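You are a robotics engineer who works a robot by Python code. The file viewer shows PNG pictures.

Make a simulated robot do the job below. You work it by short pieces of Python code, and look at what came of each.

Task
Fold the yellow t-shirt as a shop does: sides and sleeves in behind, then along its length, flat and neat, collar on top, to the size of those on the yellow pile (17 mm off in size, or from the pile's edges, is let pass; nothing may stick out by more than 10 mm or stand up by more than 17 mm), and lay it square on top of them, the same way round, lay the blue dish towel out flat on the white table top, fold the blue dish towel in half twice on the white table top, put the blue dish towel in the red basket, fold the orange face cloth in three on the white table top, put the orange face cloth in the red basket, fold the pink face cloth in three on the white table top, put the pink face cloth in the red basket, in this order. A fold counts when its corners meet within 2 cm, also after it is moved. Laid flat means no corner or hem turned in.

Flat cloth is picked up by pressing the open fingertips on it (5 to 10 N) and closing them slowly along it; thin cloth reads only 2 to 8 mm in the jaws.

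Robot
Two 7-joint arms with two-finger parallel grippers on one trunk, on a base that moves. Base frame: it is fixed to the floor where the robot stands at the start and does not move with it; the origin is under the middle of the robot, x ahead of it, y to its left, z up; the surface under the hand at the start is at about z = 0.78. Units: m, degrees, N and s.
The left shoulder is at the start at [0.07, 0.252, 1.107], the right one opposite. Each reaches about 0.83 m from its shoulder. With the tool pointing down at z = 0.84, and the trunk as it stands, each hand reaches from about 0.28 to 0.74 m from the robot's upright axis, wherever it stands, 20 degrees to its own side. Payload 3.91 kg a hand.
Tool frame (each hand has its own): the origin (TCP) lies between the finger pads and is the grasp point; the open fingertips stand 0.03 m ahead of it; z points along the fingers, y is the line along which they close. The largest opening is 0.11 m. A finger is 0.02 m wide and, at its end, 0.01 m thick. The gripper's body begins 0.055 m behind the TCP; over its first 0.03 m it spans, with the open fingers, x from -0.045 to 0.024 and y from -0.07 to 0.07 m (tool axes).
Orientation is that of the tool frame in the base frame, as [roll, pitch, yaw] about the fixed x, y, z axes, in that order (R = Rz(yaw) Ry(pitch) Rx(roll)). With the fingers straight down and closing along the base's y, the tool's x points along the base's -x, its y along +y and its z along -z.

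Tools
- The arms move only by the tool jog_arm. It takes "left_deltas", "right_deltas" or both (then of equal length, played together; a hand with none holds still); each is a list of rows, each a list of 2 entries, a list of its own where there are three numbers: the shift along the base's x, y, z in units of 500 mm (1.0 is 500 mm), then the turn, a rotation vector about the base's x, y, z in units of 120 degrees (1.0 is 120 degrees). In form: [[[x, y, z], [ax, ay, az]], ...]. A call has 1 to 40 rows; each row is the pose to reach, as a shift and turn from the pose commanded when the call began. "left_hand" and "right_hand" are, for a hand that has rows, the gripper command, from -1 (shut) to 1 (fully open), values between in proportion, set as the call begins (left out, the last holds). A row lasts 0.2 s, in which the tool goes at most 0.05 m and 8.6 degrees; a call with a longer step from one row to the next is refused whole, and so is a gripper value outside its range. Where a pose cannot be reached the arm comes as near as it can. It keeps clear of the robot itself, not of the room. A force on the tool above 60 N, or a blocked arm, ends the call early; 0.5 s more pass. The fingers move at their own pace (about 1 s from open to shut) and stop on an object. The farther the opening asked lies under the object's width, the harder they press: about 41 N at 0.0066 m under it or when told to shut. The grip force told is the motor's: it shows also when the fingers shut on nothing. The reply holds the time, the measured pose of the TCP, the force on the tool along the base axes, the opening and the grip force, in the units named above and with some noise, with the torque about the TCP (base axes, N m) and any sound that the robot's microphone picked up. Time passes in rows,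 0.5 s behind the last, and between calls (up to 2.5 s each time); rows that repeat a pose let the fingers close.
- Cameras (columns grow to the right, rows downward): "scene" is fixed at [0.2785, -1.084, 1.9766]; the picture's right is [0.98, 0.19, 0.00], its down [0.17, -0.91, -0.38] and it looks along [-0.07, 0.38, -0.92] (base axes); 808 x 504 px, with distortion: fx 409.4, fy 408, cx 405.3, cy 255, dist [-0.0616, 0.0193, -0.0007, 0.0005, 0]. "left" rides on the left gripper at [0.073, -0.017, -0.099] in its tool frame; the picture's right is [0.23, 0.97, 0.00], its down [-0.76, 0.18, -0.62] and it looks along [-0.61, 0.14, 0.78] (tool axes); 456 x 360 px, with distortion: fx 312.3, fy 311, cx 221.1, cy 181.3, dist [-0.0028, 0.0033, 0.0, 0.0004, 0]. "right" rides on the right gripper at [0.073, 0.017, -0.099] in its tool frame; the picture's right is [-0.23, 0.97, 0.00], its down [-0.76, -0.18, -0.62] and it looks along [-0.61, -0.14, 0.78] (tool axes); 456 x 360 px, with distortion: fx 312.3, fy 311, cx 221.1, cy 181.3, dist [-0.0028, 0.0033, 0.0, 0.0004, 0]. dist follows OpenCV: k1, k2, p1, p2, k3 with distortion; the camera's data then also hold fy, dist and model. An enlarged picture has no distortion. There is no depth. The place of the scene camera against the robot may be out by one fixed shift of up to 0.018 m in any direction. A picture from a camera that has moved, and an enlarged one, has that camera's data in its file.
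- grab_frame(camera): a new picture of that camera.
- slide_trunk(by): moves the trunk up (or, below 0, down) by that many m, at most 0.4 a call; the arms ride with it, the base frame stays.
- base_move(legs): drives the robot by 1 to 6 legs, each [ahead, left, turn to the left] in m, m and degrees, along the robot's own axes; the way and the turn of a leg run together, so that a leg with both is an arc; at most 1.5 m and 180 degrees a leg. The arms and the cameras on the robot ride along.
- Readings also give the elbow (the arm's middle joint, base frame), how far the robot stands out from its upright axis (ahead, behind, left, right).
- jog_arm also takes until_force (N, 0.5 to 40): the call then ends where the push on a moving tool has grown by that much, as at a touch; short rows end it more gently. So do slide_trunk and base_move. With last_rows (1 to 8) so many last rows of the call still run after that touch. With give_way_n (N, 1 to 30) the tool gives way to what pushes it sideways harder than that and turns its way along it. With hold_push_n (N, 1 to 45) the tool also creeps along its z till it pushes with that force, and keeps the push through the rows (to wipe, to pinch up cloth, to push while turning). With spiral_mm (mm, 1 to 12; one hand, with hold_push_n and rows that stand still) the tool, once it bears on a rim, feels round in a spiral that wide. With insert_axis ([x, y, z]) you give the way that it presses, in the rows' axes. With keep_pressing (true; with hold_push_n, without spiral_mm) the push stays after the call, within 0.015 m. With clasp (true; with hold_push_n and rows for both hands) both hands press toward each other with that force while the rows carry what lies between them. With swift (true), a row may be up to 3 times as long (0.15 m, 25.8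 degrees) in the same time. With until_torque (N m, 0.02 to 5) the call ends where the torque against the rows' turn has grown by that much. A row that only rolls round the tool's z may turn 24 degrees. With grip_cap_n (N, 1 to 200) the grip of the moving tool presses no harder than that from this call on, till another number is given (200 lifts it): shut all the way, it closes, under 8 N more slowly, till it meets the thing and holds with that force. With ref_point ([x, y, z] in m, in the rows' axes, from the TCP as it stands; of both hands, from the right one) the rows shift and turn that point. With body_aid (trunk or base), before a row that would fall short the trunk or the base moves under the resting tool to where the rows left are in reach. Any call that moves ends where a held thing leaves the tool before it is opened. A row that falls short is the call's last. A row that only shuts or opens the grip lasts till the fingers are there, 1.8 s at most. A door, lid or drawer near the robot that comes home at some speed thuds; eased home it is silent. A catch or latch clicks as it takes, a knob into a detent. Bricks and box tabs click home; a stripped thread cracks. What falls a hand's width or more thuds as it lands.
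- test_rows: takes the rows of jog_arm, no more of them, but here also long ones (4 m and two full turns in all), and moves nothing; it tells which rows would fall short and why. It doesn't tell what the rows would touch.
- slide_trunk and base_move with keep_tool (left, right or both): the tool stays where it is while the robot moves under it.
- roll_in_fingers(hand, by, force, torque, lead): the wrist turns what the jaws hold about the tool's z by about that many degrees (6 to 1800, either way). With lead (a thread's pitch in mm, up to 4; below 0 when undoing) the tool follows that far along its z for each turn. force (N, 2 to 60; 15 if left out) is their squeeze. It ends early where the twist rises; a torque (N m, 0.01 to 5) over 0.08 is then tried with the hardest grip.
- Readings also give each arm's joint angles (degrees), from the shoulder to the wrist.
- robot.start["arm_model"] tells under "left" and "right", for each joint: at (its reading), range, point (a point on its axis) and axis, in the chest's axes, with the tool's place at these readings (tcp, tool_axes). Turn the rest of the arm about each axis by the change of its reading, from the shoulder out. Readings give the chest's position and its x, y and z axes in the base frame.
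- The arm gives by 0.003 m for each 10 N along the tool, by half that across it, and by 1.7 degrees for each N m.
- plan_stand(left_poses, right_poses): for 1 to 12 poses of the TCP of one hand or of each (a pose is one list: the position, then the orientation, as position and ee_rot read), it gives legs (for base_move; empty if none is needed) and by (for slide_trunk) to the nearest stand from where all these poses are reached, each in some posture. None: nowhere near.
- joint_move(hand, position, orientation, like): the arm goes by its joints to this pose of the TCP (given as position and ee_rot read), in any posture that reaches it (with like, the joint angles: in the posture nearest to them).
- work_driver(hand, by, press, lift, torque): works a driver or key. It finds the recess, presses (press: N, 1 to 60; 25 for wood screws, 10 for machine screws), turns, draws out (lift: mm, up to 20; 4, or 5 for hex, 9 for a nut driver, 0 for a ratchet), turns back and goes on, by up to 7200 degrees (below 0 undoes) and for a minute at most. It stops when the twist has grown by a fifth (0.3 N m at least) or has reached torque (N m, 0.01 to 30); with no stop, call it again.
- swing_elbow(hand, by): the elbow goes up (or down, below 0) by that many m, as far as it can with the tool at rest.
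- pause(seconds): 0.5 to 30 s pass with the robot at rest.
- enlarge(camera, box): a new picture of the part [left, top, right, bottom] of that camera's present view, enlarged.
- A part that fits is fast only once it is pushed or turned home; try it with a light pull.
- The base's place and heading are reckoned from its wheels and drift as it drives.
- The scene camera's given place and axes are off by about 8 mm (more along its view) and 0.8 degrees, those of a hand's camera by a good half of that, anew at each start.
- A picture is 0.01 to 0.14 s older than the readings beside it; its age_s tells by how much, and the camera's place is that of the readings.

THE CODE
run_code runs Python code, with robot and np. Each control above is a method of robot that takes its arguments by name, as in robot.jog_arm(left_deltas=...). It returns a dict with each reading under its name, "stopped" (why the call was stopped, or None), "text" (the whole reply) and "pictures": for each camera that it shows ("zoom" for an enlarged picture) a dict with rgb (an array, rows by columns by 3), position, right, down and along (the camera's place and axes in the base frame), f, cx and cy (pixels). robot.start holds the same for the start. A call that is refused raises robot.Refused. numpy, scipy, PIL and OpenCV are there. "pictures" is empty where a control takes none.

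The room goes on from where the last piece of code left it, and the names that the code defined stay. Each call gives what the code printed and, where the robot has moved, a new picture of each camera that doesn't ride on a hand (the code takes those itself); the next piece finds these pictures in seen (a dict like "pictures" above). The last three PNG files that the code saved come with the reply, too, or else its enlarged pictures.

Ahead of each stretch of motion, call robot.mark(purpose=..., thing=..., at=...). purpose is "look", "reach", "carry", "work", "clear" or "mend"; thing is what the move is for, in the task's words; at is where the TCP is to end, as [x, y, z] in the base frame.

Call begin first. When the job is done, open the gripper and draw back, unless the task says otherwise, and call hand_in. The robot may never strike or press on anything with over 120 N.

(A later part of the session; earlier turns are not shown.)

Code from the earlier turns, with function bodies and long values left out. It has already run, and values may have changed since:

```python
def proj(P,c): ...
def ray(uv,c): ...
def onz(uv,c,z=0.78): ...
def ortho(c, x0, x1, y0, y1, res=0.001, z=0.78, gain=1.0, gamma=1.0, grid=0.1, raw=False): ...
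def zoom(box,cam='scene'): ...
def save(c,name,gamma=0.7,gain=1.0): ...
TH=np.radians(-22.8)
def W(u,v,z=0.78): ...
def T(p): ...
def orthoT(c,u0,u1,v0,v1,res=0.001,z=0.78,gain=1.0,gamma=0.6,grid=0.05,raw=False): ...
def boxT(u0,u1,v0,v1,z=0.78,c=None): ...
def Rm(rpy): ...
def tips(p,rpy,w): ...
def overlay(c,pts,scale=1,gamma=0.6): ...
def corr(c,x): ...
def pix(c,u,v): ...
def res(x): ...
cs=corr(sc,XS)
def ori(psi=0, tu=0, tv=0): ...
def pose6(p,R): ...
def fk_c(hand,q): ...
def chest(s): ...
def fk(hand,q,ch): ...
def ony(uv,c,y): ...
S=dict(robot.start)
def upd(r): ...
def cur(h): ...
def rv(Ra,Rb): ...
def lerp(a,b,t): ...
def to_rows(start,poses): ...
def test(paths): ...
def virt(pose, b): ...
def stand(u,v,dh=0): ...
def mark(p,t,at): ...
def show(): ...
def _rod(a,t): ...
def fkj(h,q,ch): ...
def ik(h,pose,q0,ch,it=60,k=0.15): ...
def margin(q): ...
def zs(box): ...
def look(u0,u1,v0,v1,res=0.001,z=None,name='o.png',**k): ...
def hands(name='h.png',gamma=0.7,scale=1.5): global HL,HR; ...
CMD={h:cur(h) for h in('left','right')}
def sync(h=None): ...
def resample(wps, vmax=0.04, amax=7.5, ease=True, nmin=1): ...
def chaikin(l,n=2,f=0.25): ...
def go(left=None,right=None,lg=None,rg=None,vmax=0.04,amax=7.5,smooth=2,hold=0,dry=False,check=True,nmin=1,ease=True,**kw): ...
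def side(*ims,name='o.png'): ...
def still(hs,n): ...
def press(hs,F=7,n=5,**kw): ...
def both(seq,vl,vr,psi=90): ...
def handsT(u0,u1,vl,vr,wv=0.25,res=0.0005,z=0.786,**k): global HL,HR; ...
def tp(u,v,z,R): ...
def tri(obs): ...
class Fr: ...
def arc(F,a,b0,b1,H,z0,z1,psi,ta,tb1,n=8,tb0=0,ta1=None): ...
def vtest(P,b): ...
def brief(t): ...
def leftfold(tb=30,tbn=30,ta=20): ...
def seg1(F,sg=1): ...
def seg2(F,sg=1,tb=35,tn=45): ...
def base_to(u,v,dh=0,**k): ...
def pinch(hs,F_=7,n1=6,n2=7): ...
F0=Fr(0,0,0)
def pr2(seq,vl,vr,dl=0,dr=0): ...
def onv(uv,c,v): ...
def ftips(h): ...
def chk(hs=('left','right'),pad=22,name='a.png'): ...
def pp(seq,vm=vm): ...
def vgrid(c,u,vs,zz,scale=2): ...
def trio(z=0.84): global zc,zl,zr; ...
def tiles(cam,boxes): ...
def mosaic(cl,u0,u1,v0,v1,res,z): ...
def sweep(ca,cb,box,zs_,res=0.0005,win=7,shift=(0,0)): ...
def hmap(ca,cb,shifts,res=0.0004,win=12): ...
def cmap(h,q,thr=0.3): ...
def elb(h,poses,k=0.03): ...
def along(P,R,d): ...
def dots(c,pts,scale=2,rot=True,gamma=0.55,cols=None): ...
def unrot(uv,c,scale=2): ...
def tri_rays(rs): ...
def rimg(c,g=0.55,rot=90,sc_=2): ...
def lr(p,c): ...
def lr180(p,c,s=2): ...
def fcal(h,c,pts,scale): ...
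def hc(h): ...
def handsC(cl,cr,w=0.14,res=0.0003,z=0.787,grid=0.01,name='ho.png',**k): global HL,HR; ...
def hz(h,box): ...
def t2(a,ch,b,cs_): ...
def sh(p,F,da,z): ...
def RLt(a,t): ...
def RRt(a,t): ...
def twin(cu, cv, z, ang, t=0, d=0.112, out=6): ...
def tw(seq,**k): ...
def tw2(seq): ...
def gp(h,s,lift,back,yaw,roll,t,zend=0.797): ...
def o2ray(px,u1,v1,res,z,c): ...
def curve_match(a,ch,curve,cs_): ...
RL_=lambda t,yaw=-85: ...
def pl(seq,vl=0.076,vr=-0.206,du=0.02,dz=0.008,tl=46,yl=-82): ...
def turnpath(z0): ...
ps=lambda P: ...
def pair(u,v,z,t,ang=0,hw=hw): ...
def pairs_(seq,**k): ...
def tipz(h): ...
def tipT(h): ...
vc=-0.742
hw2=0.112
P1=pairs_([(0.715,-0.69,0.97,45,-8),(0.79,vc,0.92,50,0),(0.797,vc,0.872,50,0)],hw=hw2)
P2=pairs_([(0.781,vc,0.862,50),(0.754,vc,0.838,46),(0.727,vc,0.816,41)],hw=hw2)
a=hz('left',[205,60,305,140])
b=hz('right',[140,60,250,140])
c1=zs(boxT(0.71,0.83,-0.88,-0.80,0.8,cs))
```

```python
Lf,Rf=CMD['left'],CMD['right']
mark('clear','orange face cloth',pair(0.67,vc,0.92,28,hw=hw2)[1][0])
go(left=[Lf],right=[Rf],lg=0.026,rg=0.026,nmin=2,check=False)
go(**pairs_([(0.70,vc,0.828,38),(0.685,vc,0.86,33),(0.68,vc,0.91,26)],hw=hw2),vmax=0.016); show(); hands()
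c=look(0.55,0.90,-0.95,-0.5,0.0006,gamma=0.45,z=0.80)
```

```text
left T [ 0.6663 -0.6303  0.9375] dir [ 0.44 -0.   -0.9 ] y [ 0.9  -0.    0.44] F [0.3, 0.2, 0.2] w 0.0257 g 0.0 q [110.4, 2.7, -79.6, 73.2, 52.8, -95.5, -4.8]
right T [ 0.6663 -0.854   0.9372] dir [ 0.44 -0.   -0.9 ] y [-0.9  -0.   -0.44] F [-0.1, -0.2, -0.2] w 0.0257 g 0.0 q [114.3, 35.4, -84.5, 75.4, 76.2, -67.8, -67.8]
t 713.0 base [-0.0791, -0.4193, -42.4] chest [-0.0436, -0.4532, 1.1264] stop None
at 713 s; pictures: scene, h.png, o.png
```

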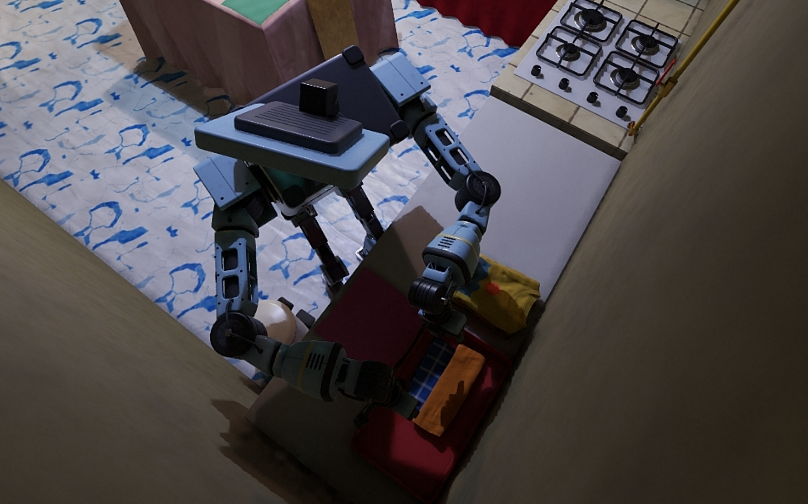

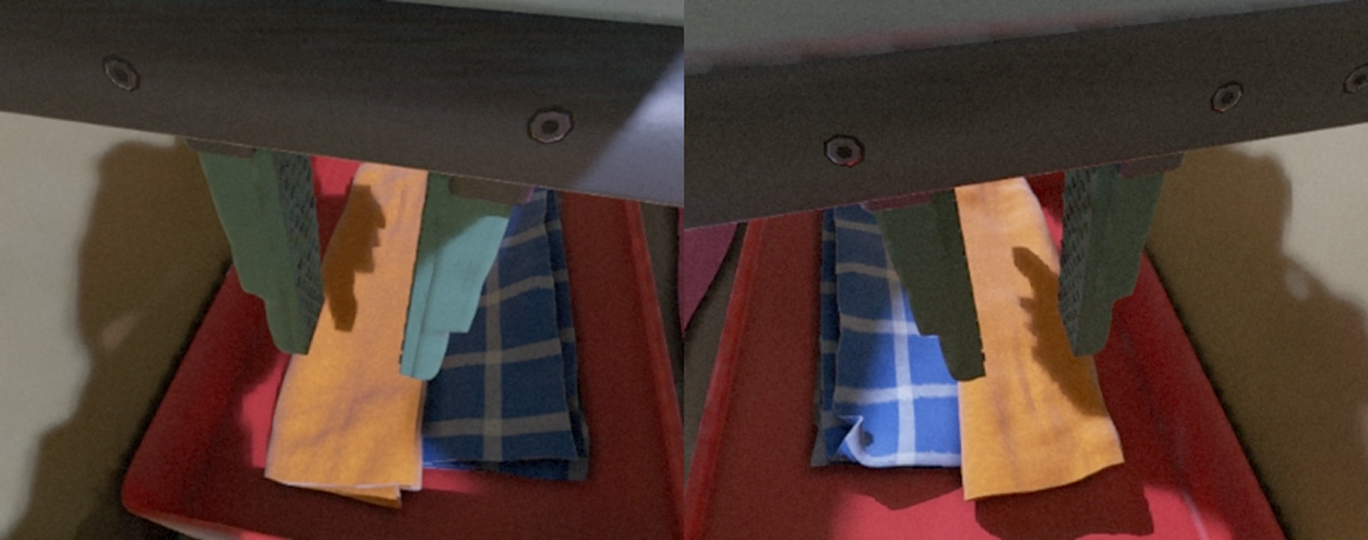

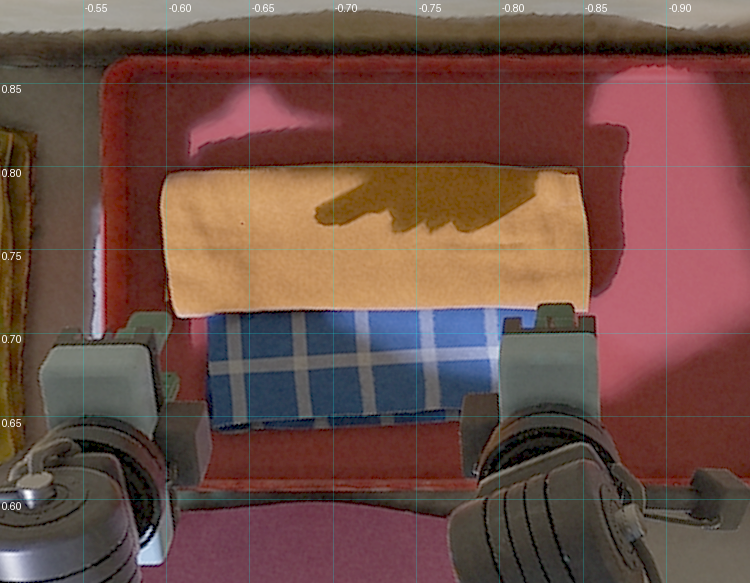

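```python
a=hz('left',[165,5,295,85]); b=hz('right',[150,5,285,85])
side(rimg(a,0.45,180,2),rimg(b,0.5,180,2))
side(orthoT(a,0.68,0.81,-0.66,-0.58,0.0002,0.80,gamma=0.45,grid=0.01),orthoT(b,0.68,0.81,-0.90,-0.82,0.0002,0.80,gamma=0.45,grid=0.01),orthoT(zs(boxT(0.70,0.82,-0.88,-0.80,0.8,cs)),0.695,0.825,-0.885,-0.805,0.0002,0.80,gamma=0.45,grid=0.01),name='s.png')
```

```text
at 713 s; pictures: o.png, s.png
```

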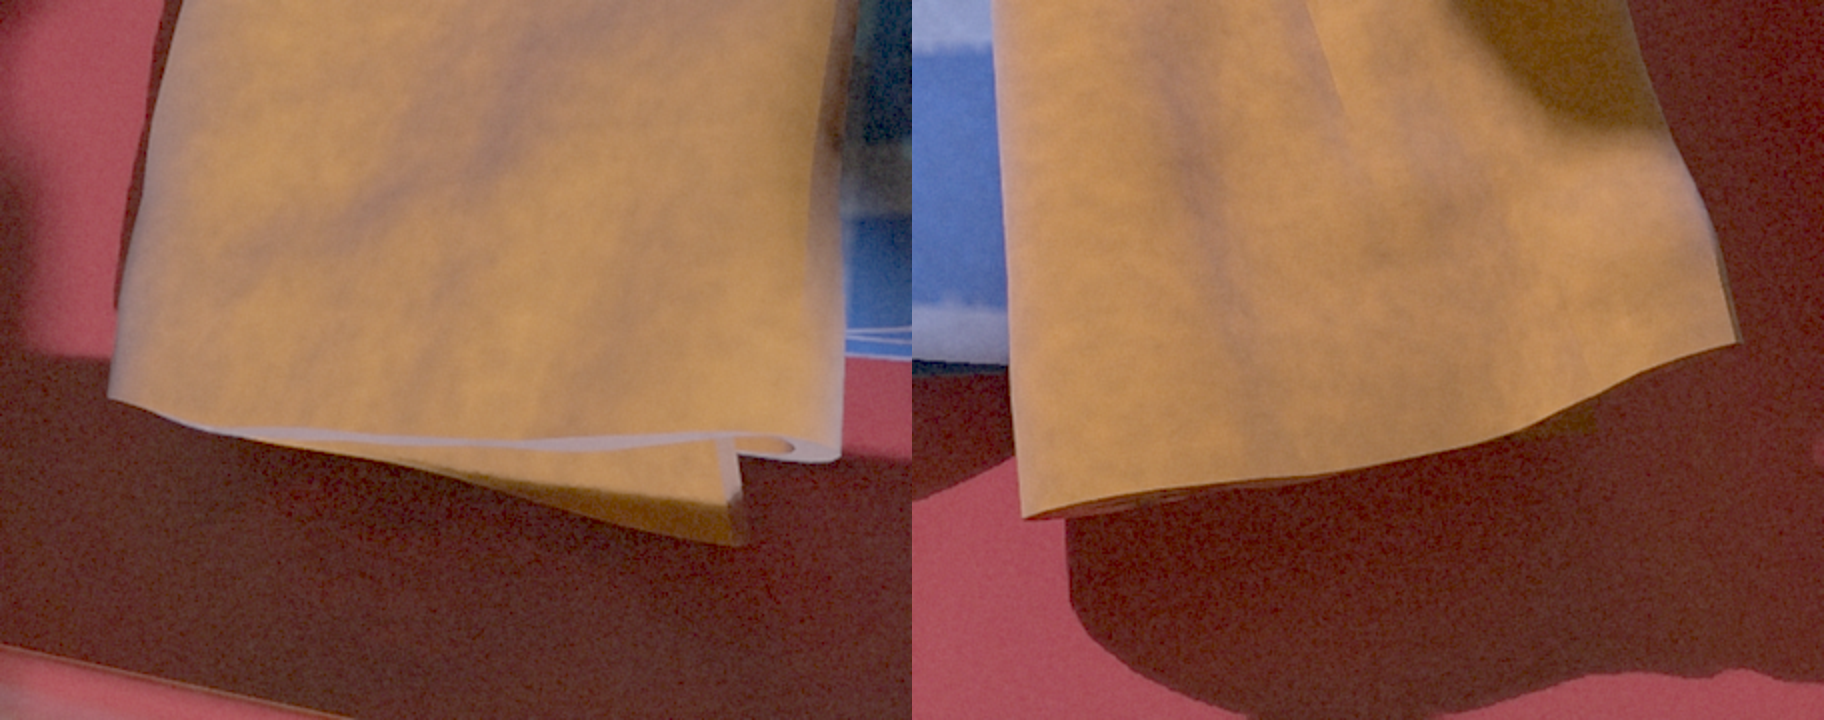

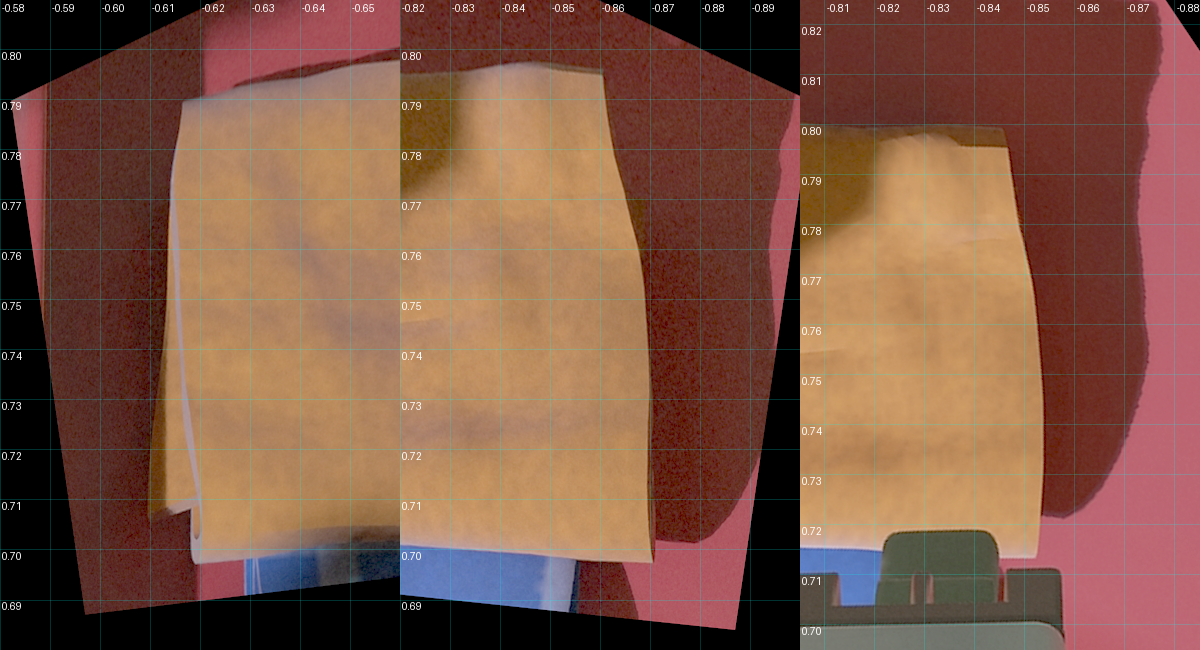

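```python
p0=np.array([0.452,-0.645]); p1=p0+[-0.038,0.272]
Lp=[F0.tip(0.57,-0.63,0.91,-90,14),F0.tip(p0[0]+0.01,p0[1],0.85,-90,2),F0.tip(*p0,0.81,-90,0),F0.tip(*p0,0.7875,-90,0)]
Rp=[F0.tip(0.62,-0.86,0.93,90,26),F0.tip(0.57,-0.86,0.93,90,26),F0.tip(0.55,-0.86,0.93,90,28),F0.tip(0.54,-0.86,0.93,90,30)]
go(left=Lp,right=Rp,dry=True); go(left=Lp+[F0.tip(*p1,0.786,-90,0)],dry=True,smooth=0); elb('left',Lp+[F0.tip(*p1,0.786,-90,0)]); elb('right',Rp)
```

```text
9 rows: every row is in reach
16 rows: every row is in reach
left [115.   3. -84.  85.  72. -98.  10.] 0.0 elbow [ 0.546 -0.324  1.098] wrist [ 0.517 -0.63   1.123]
left [111.  -1. -90.  90.  81. -91.  20.] 0.0 elbow [ 0.534 -0.347  1.073] wrist [ 0.454 -0.645  1.07 ]
left [109.  -2. -94.  89.  80. -86.  20.] 0.0 elbow [ 0.531 -0.348  1.058] wrist [ 0.452 -0.645  1.03 ]
left [107.  -2. -96.  87.  79. -84.  20.] 0.0 elbow [ 0.528 -0.349  1.047] wrist [ 0.452 -0.645  1.007]
left [ 106.   42. -104.  141.   67.  -84.   31.] 0.0 elbow [ 0.546 -0.097  1.05 ] wrist [ 0.414 -0.373  1.006]
right [114.  46. -82.  91.  75. -72. -63.] 0.0 elbow [ 0.235 -0.967  1.102] wrist [ 0.524 -0.86   1.128]
right [112.  54. -80. 103.  74. -73. -59.] 0.0 elbow [ 0.194 -0.987  1.098] wrist [ 0.474 -0.86   1.128]
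right [110.  58. -78. 109.  72. -72. -57.] 0.0 elbow [ 0.171 -0.995  1.094] wrist [ 0.447 -0.86   1.124]
right [108.  60. -77. 113.  70. -71. -55.] 0.0 elbow [ 0.156 -1.     1.09 ] wrist [ 0.43 -0.86  1.12]
at 713 s; pictures: scene
```

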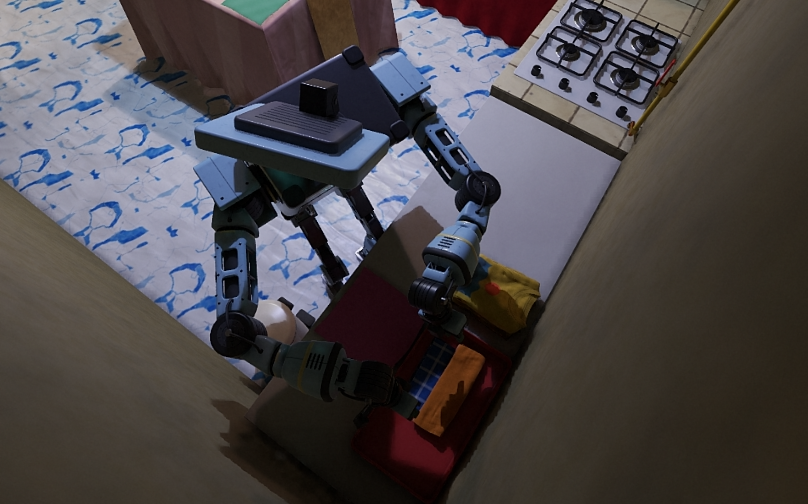

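```python
mark('reach','pink face cloth',Lp[-1][0])
go(left=Lp,lg=0.10,vmax=0.03)
press(['left'],3,3); z0=tipz('left'); print(z0,S['left_contact_force'])
mark('carry','pink face cloth',F0.tip(*p1,z0,-90,0)[0])
go(left=[F0.tip(*(p1+[0.004,0]),z0,-90,0)],vmax=0.02,hold_push_n=3); show()
c=look(0.26,0.62,-0.62,-0.24,0.0005,z=0.785,gamma=0.45); hands()
```

```text
0.7867001827702663 [0.2, 0.5, 2.3]
left T [ 0.4185 -0.3734  0.8163] dir [ 0. -0. -1.] y [1. 0. 0.] F [-0.6, -0.8, 3.2] w 0.1002 g 0.1 q [89.2, 43.7, -86.4, 140.8, 63.5, -95.4, 24.5]
right T [ 0.6662 -0.8543  0.937 ] dir [ 0.44 -0.   -0.9 ] y [-0.9   0.   -0.44] F [-0.2, -0.2, -0.1] w 0.0257 g 0.1 q [114.3, 35.5, -84.4, 75.5, 76.2, -67.8, -67.8]
t 719.7 base [-0.0791, -0.4193, -42.4] chest [-0.0436, -0.4533, 1.1258] stop None
at 720 s; pictures: scene, o.png, h.png
```

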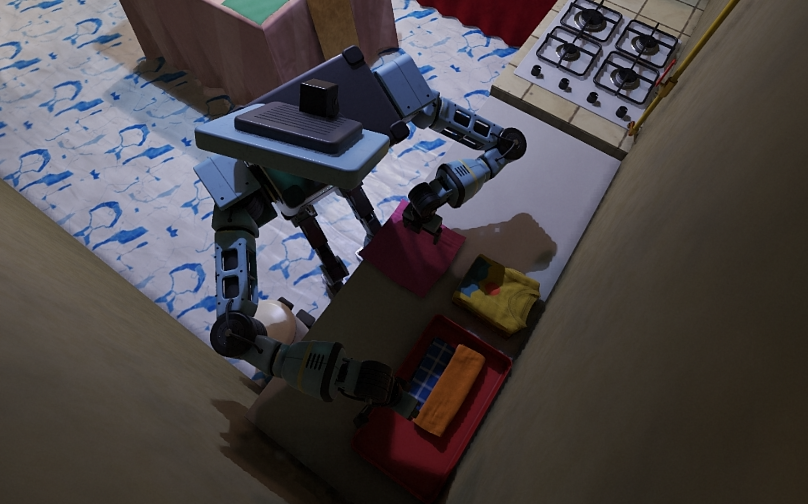

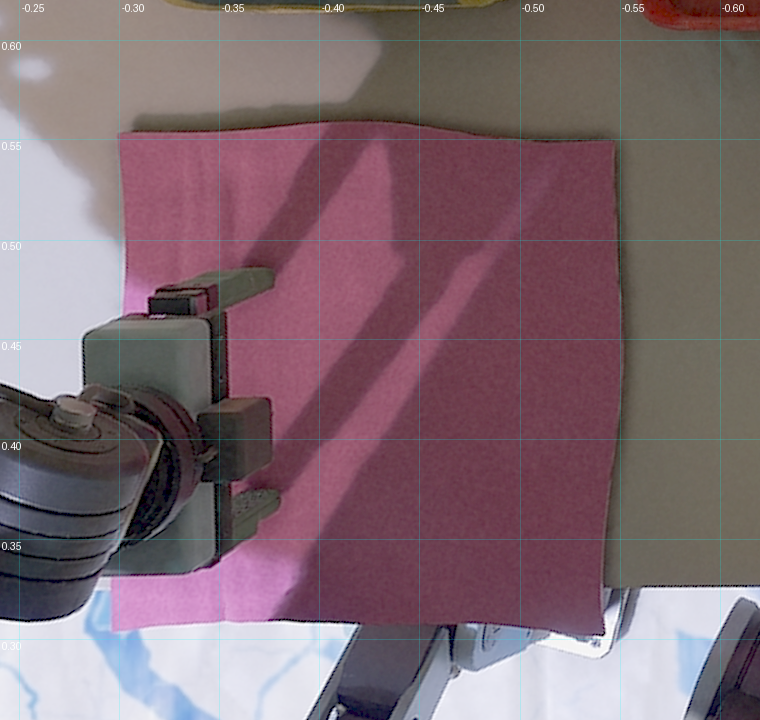

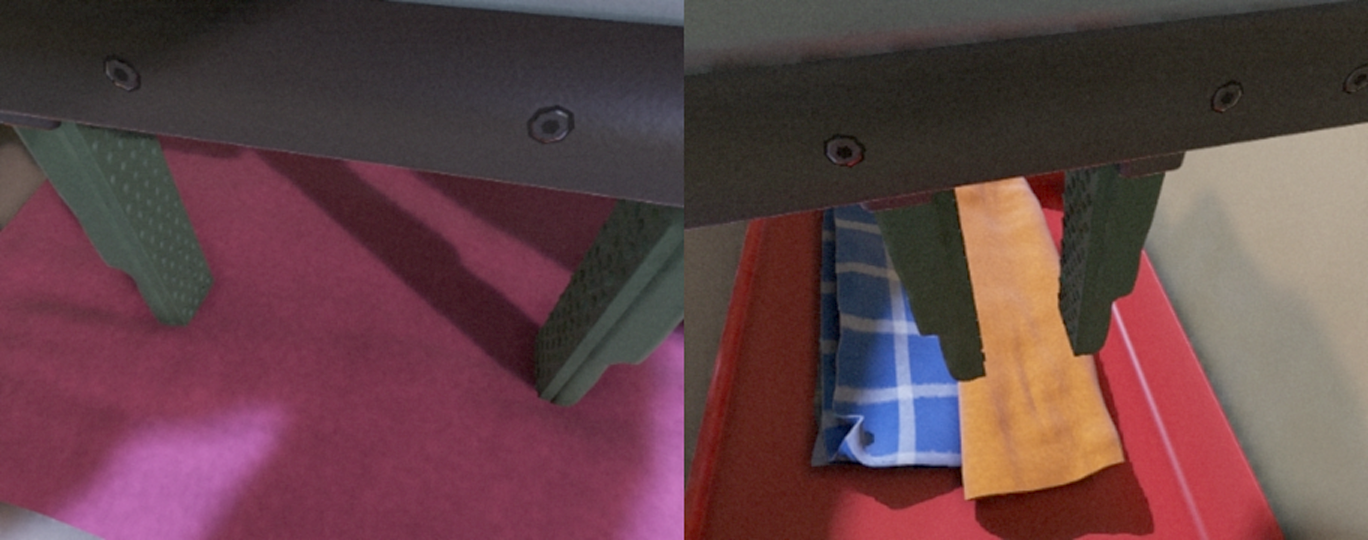

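```python
x,y,hd=S['robot x, y, heading']; bT=T([x,y,0]); FB=Fr(bT[0],bT[1],hd-np.degrees(TH))
Le=FB.tip(0.442,0.10,0.88,-90,48); Re=FB.tip(0.442,-0.125,0.88,90,48)
Lp=[F0.tip(0.4185,-0.3734,0.83,-90,0),Fr(0.47,-0.42,-9).tip(0,0,0.875,-90,22),Le]
Rp=[F0.tip(0.63,-0.82,0.915,90,28),Fr(0.54,-0.745,-10).tip(0,0,0.90,90,38),Re]
go(left=Lp,right=Rp,dry=True)
mark('reach','pink face cloth',F0.tip(0.32,-0.537,0.79,90,72)[0])
go(left=Lp,right=Rp,lg=0.06,rg=0.06,vmax=0.035)
base_to(-0.16,-0.414,0); show(); hands()
c=look(0.26,0.62,-0.62,-0.24,0.0005,z=0.785,gamma=0.45)
```

```text
10 rows: every row is in reach
base at [-0.154 -0.419  0.   ] -21.9
left T [ 0.2646 -0.3123  0.899 ] dir [ 0.74  0.01 -0.67] y [0.67 0.   0.74] F [-0.1, 0.3, 0.2] w 0.0605 g 0.1 q [115.1, 28.8, -107.8, 139.9, 29.3, -99.8, 22.8]
right T [ 0.2667 -0.5381  0.9003] dir [ 0.74  0.01 -0.67] y [-0.67 -0.01 -0.74] F [-0.3, -0.1, -0.7] w 0.0597 g 0.1 q [102.1, 36.9, -96.3, 142.9, 22.2, -103.0, 10.7]
t 725.3 base [-0.3042, -0.3263, -21.9] chest [-0.2581, -0.344, 1.1261] stop None
at 725 s; pictures: scene, h.png, o.png
```

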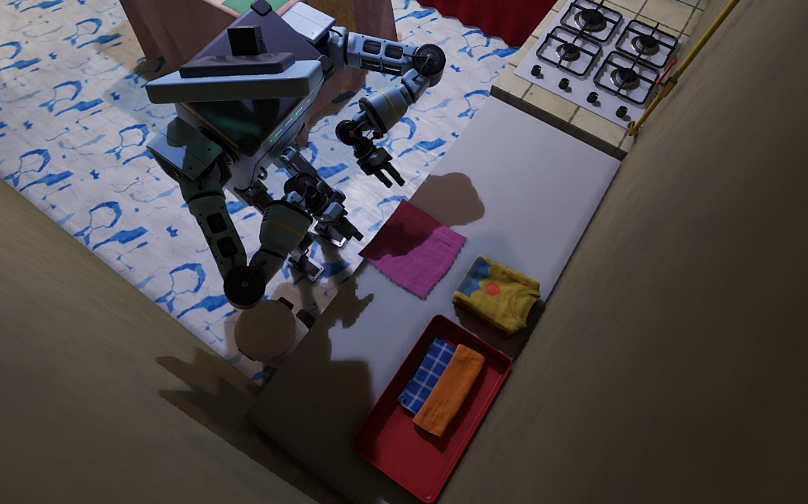

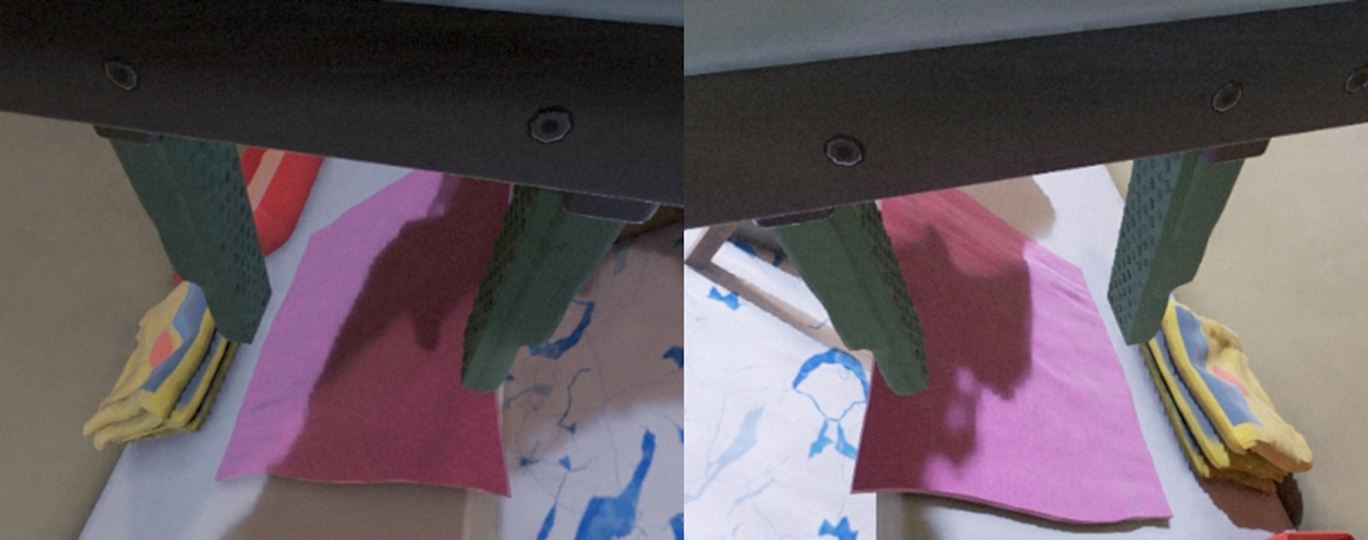

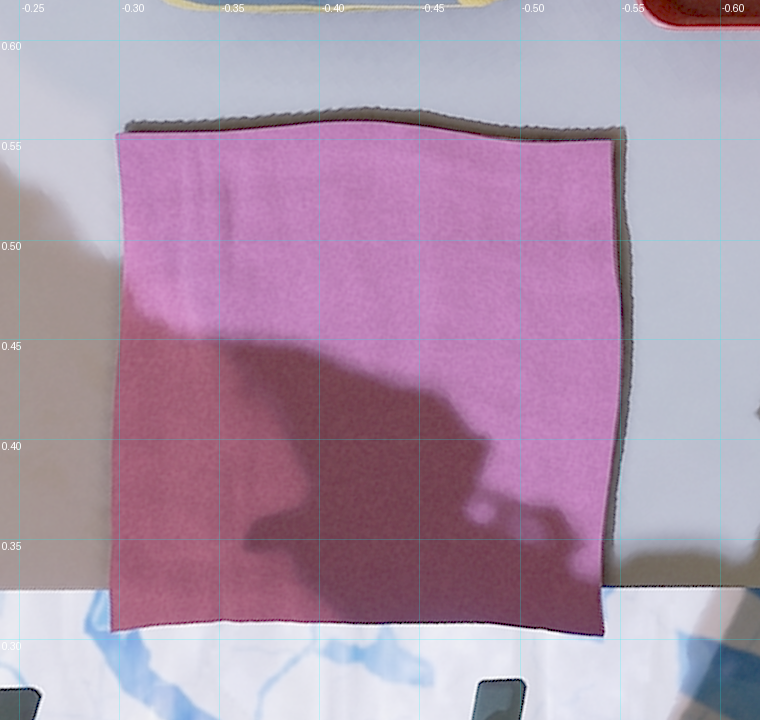

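```python
cl,cr=hc('left'),hc('right')
for nm,c_,px,z in[('NL',cl,(511,496),0.779),('FL',cl,(216,481),0.785),('NR',cr,(850-684,492),0.779),('FR',cr,(1172-684,517),0.785),('edge L',cl,(497,520),0.7815),('edge R',cr,(877-684,520),0.7815)]:
    print(nm,T(onz(unrot(px,c_,1.5),c_,z)).round(4))
handsC((0.36,-0.33),(0.36,-0.52),w=0.16,z=0.784,gamma=0.45)
```

```text
NL [ 0.2977 -0.2965  0.779 ]
FL [ 0.5549 -0.3057  0.785 ]
NR [ 0.2931 -0.5494  0.779 ]
FR [ 0.5497 -0.5616  0.785 ]
edge L [ 0.3021 -0.2868  0.7815]
edge R [ 0.3034 -0.5604  0.7815]
at 725 s; pictures: ho.png
```

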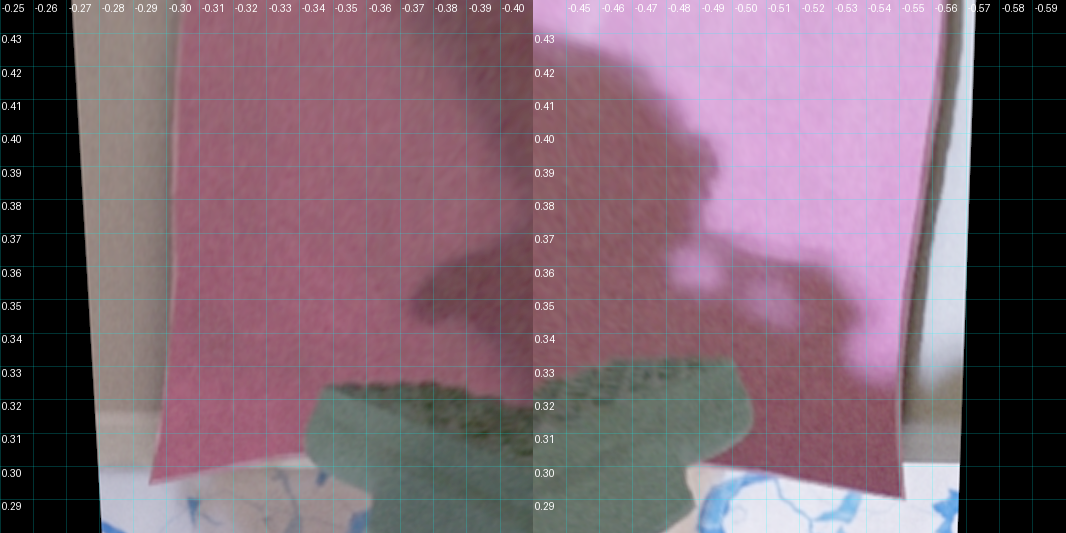

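```python
show()
vl,vr=-0.311,-0.536
P=pr2([(0.284,0.825,58),(0.287,0.79,68),(0.302,0.784,72),(0.317,0.787,72)],vl,vr)
go(**P,dry=True)
mark('reach','pink face cloth',P['right'][-1][0])
go(**P,vmax=0.02,amax=5); show(); hands()
```

```text
left T [ 0.2646 -0.3123  0.899 ] dir [ 0.74  0.01 -0.67] y [0.67 0.   0.74] F [-0.1, 0.3, 0.2] w 0.0605 g 0.1 q [115.1, 28.8, -107.8, 139.9, 29.3, -99.8, 22.8]
right T [ 0.2667 -0.5381  0.9003] dir [ 0.74  0.01 -0.67] y [-0.67 -0.01 -0.74] F [-0.3, -0.1, -0.7] w 0.0597 g 0.1 q [102.1, 36.9, -96.3, 142.9, 22.2, -103.0, 10.7]
t 725.3 base [-0.3042, -0.3263, -21.9] chest [-0.2581, -0.344, 1.1261] stop None
5 rows: every row is in reach
left T [ 0.288  -0.3107  0.7961] dir [ 0.95  0.   -0.31] y [ 0.31 -0.    0.95] F [0.0, 0.6, 0.3] w 0.0605 g 0.1 q [96.2, 24.9, -123.4, 122.9, -17.8, -102.9, 26.9]
right T [ 0.2886 -0.5354  0.796 ] dir [ 0.95  0.   -0.31] y [-0.31  0.   -0.95] F [-0.3, -0.3, -0.1] w 0.0597 g 0.1 q [91.1, 31.3, -118.7, 124.8, -23.1, -100.7, 22.5]
t 727.3 base [-0.3042, -0.3263, -21.9] chest [-0.258, -0.3438, 1.1259] stop None
at 727 s; pictures: scene, h.png
```

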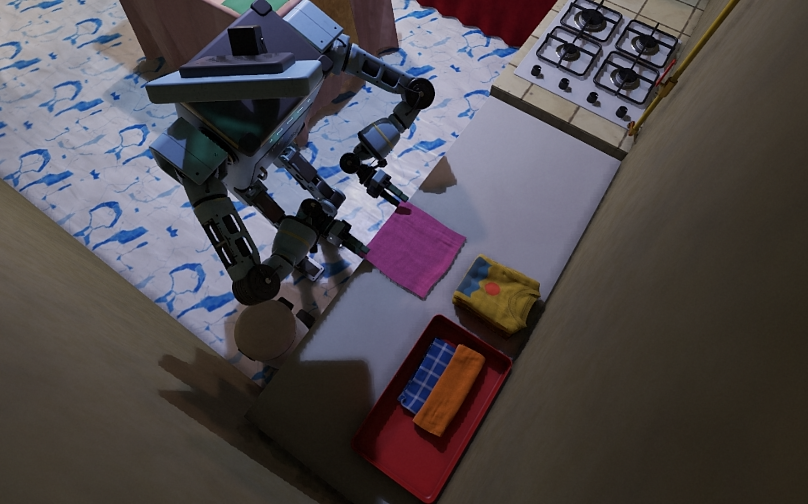

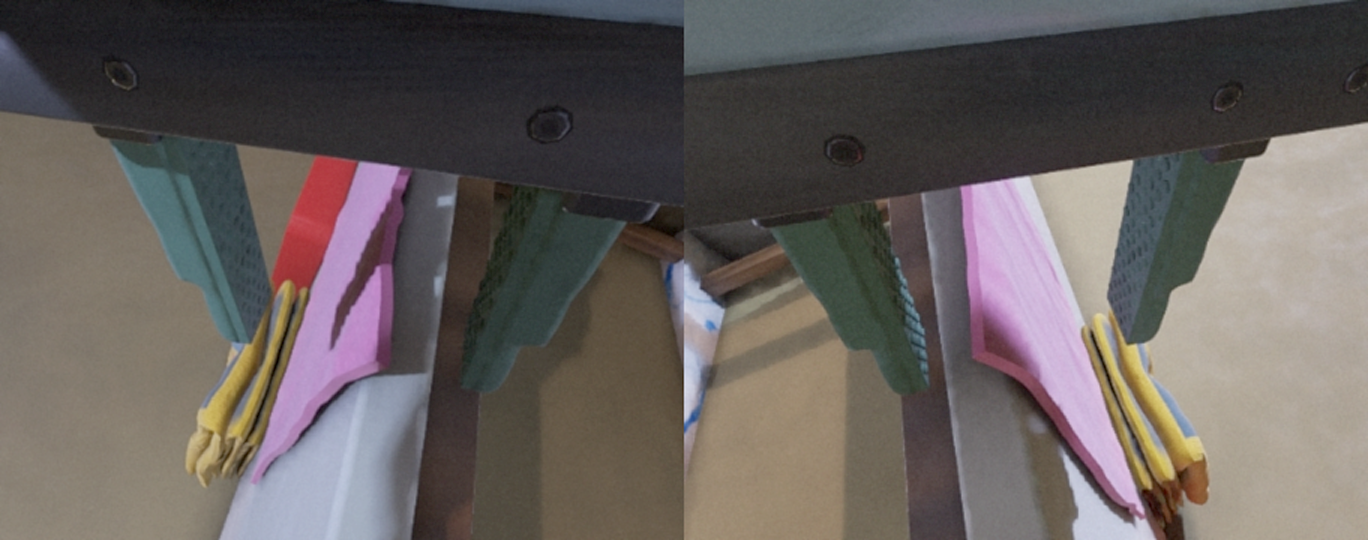

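```python
go(**pr2([(0.316,0.793,72)],vl,vr),lg=0,rg=0,grip_cap_n=25,nmin=6,ease=False,hold=3)
upd(robot.jog_arm(**still(['left','right'],2),left_hand=-1,right_hand=-1,grip_cap_n=25)); show(); hands()
c=look(0.26,0.62,-0.62,-0.24,0.0005,z=0.785,gamma=0.45)
```

```text
left T [ 0.2874 -0.3111  0.8023] dir [ 0.95  0.   -0.31] y [ 0.31 -0.    0.95] F [0.0, 0.2, 0.3] w 0.0027 g 25.4 q [94.0, 26.7, -120.1, 123.9, -19.4, -102.2, 23.4]
right T [ 0.2877 -0.5357  0.8026] dir [ 0.95  0.   -0.31] y [-0.31  0.   -0.95] F [0.2, -0.2, -0.4] w 0.0027 g 24.4 q [91.5, 31.6, -118.2, 126.0, -22.7, -101.2, 21.9]
t 730.0 base [-0.3042, -0.3263, -21.9] chest [-0.2581, -0.3437, 1.1262] stop None
at 730 s; pictures: scene, h.png, o.png
```

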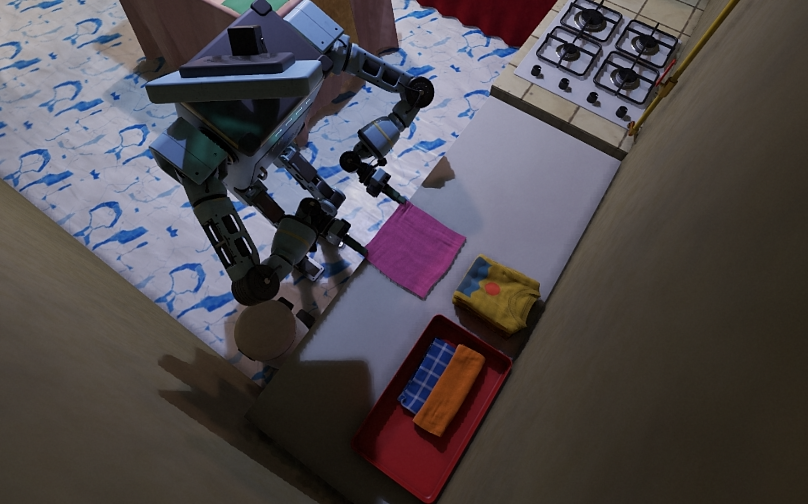

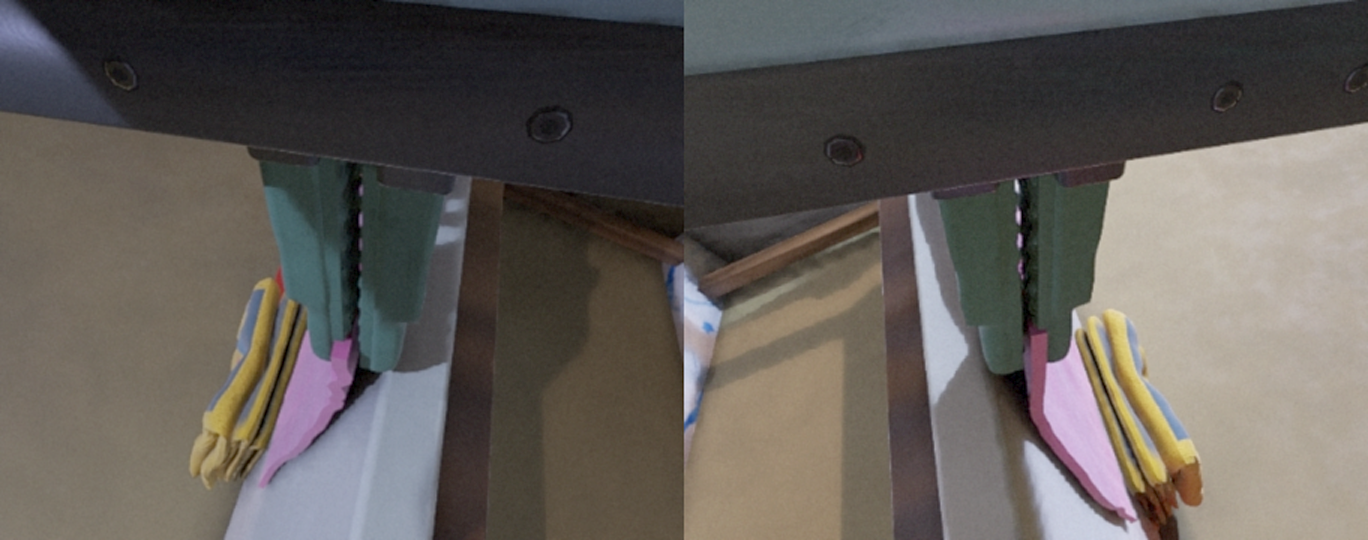

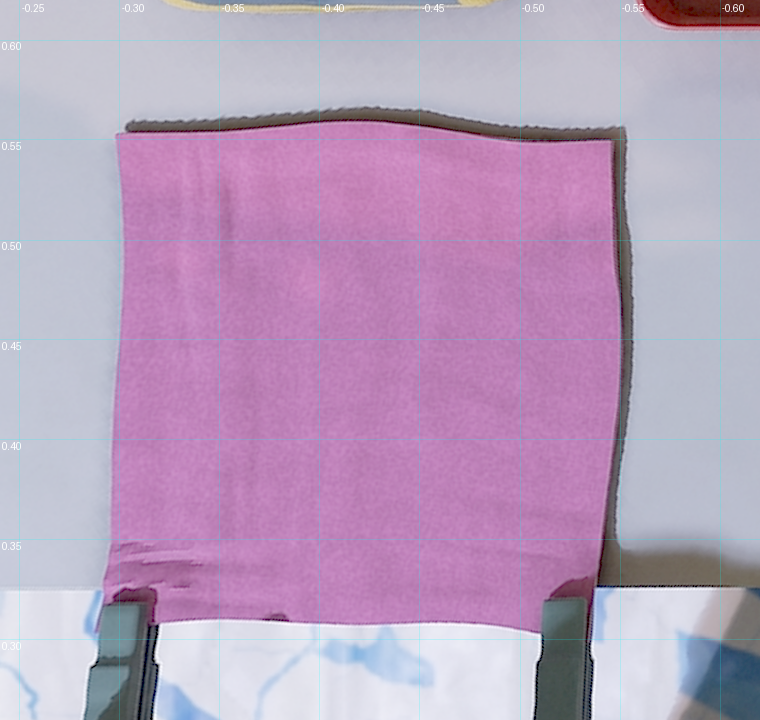

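```python
mark('work','pink face cloth',F0.tip(0.354,vr,0.80,90,-35)[0])
go(**pr2([(0.311,0.812,57),(0.295,0.848,27),(0.264,0.866,0)],vl,vr,dr=0.001),vmax=0.02,amax=7); show()
c=look(0.24,0.60,-0.62,-0.24,0.0005,z=0.785,gamma=0.45)
```

```text
left T [ 0.2638 -0.3113  0.8966] dir [-0. -0. -1.] y [ 1. -0. -0.] F [0.2, 0.0, 0.0] w 0.0027 g 24.7 q [108.4, 32.0, -84.2, 117.3, 82.6, -94.1, -6.4]
right T [ 0.2648 -0.5353  0.8964] dir [-0.  0. -1.] y [-1.   -0.01 -0.  ] F [-0.3, 0.0, -0.2] w 0.0027 g 24.8 q [107.2, 36.1, -82.8, 119.7, 82.3, -94.8, -6.9]
t 732.9 base [-0.3042, -0.3263, -21.9] chest [-0.2582, -0.3437, 1.1262] stop None
at 733 s; pictures: scene, o.png
```

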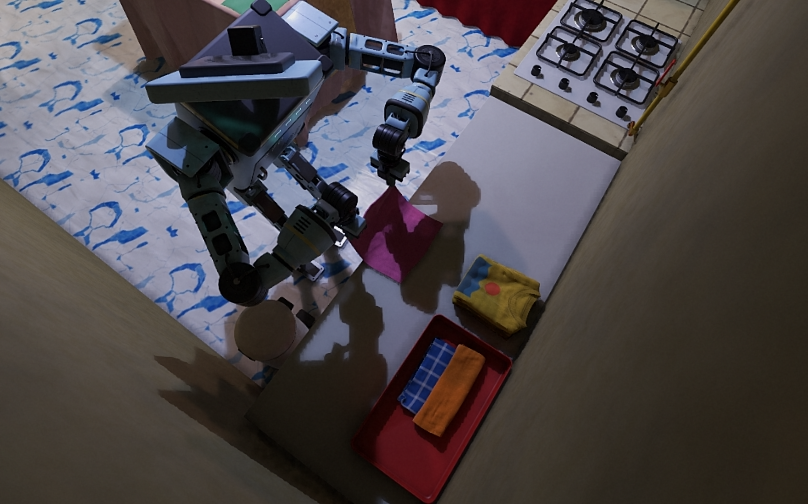

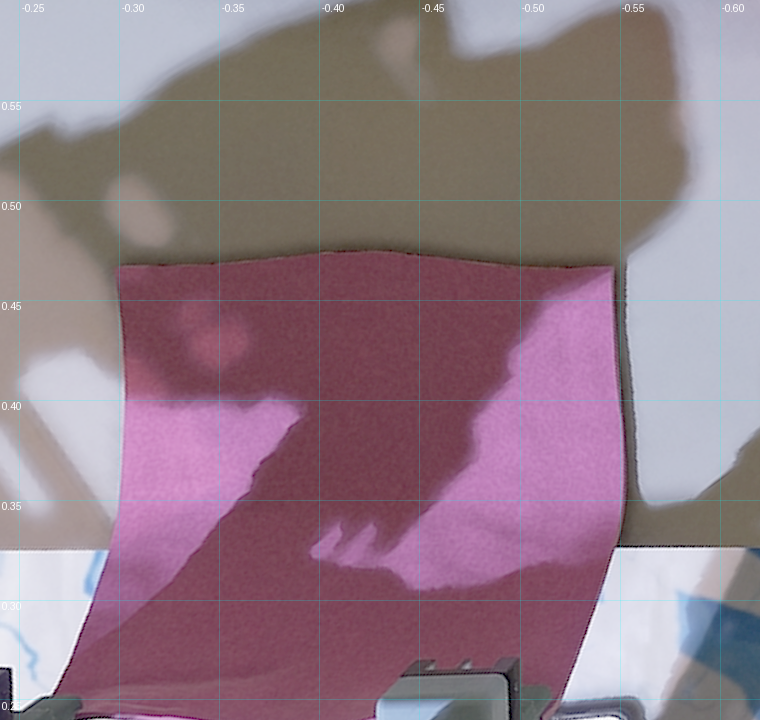

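```python
P=dict(left=[F0.tip(0.283,-0.312,0.848,-90,-8),F0.tip(0.322,-0.314,0.834,-90,-22),F0.tip(0.349,-0.316,0.811,-90,-33),F0.tip(0.360,-0.317,0.799,-90,-35)],
       right=[F0.tip(0.283,-0.537,0.846,90,-8),F0.tip(0.319,-0.539,0.832,90,-22),F0.tip(0.344,-0.541,0.810,90,-33),F0.tip(0.354,-0.542,0.799,90,-35)])
go(**P,vmax=0.015,amax=5); show(); hands('s.png')
Lf,Rf=CMD['left'],CMD['right']
mark('clear','pink face cloth',F0.tip(0.375,-0.542,0.85,90,-15)[0])
go(left=[Lf],right=[Rf],lg=0.022,rg=0.022,nmin=2,check=False)
go(**pr2([(0.374,0.820,-33),(0.377,0.85,-15)],-0.317,-0.542,dl=0.005),vmax=0.018)
vl,vr=-0.316,-0.540
P=pr2([(0.345,0.865,15),(0.30,0.845,45),(0.282,0.805,64),(0.292,0.786,72)],vl,vr)
mark('reach','pink face cloth',F0.tip(0.316,vr,0.793,90,72)[0])
go(**P,lg=0.055,rg=0.055,vmax=0.03,amax=7.5); show(); hands()
c=look(0.24,0.60,-0.62,-0.24,0.0005,z=0.788,gamma=0.45)
```

```text
left T [ 0.3771 -0.3167  0.8239] dir [-0.58 -0.   -0.82] y [ 0.82 -0.   -0.58] F [-0.1, -0.3, 0.6] w 0.0027 g 24.9 q [103.1, 7.0, -84.9, 46.3, 99.2, -108.9, -49.1]
right T [ 0.371  -0.5416  0.8239] dir [-0.57 -0.   -0.82] y [-0.82  0.    0.57] F [-0.5, 0.4, 0.0] w 0.0027 g 24.8 q [102.1, 14.9, -83.9, 55.7, 99.5, -108.7, -45.9]
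t 736.2 base [-0.3042, -0.3263, -21.9] chest [-0.2581, -0.3438, 1.1262] stop None
left T [ 0.2634 -0.316   0.7956] dir [ 0.95 -0.   -0.3 ] y [0.3  0.   0.95] F [0.1, 0.2, 0.2] w 0.0546 g 0.0 q [92.7, 24.4, -123.0, 125.0, -21.3, -106.6, 25.0]
right T [ 0.2639 -0.5397  0.7955] dir [ 0.95 -0.   -0.31] y [-0.31  0.   -0.95] F [-0.4, -0.1, -0.6] w 0.0546 g 0.1 q [88.5, 31.7, -119.5, 127.6, -26.4, -104.4, 21.3]
t 741.6 base [-0.3042, -0.3263, -21.9] chest [-0.2581, -0.3437, 1.1262] stop None
at 742 s; pictures: scene, s.png, h.png, o.png
```

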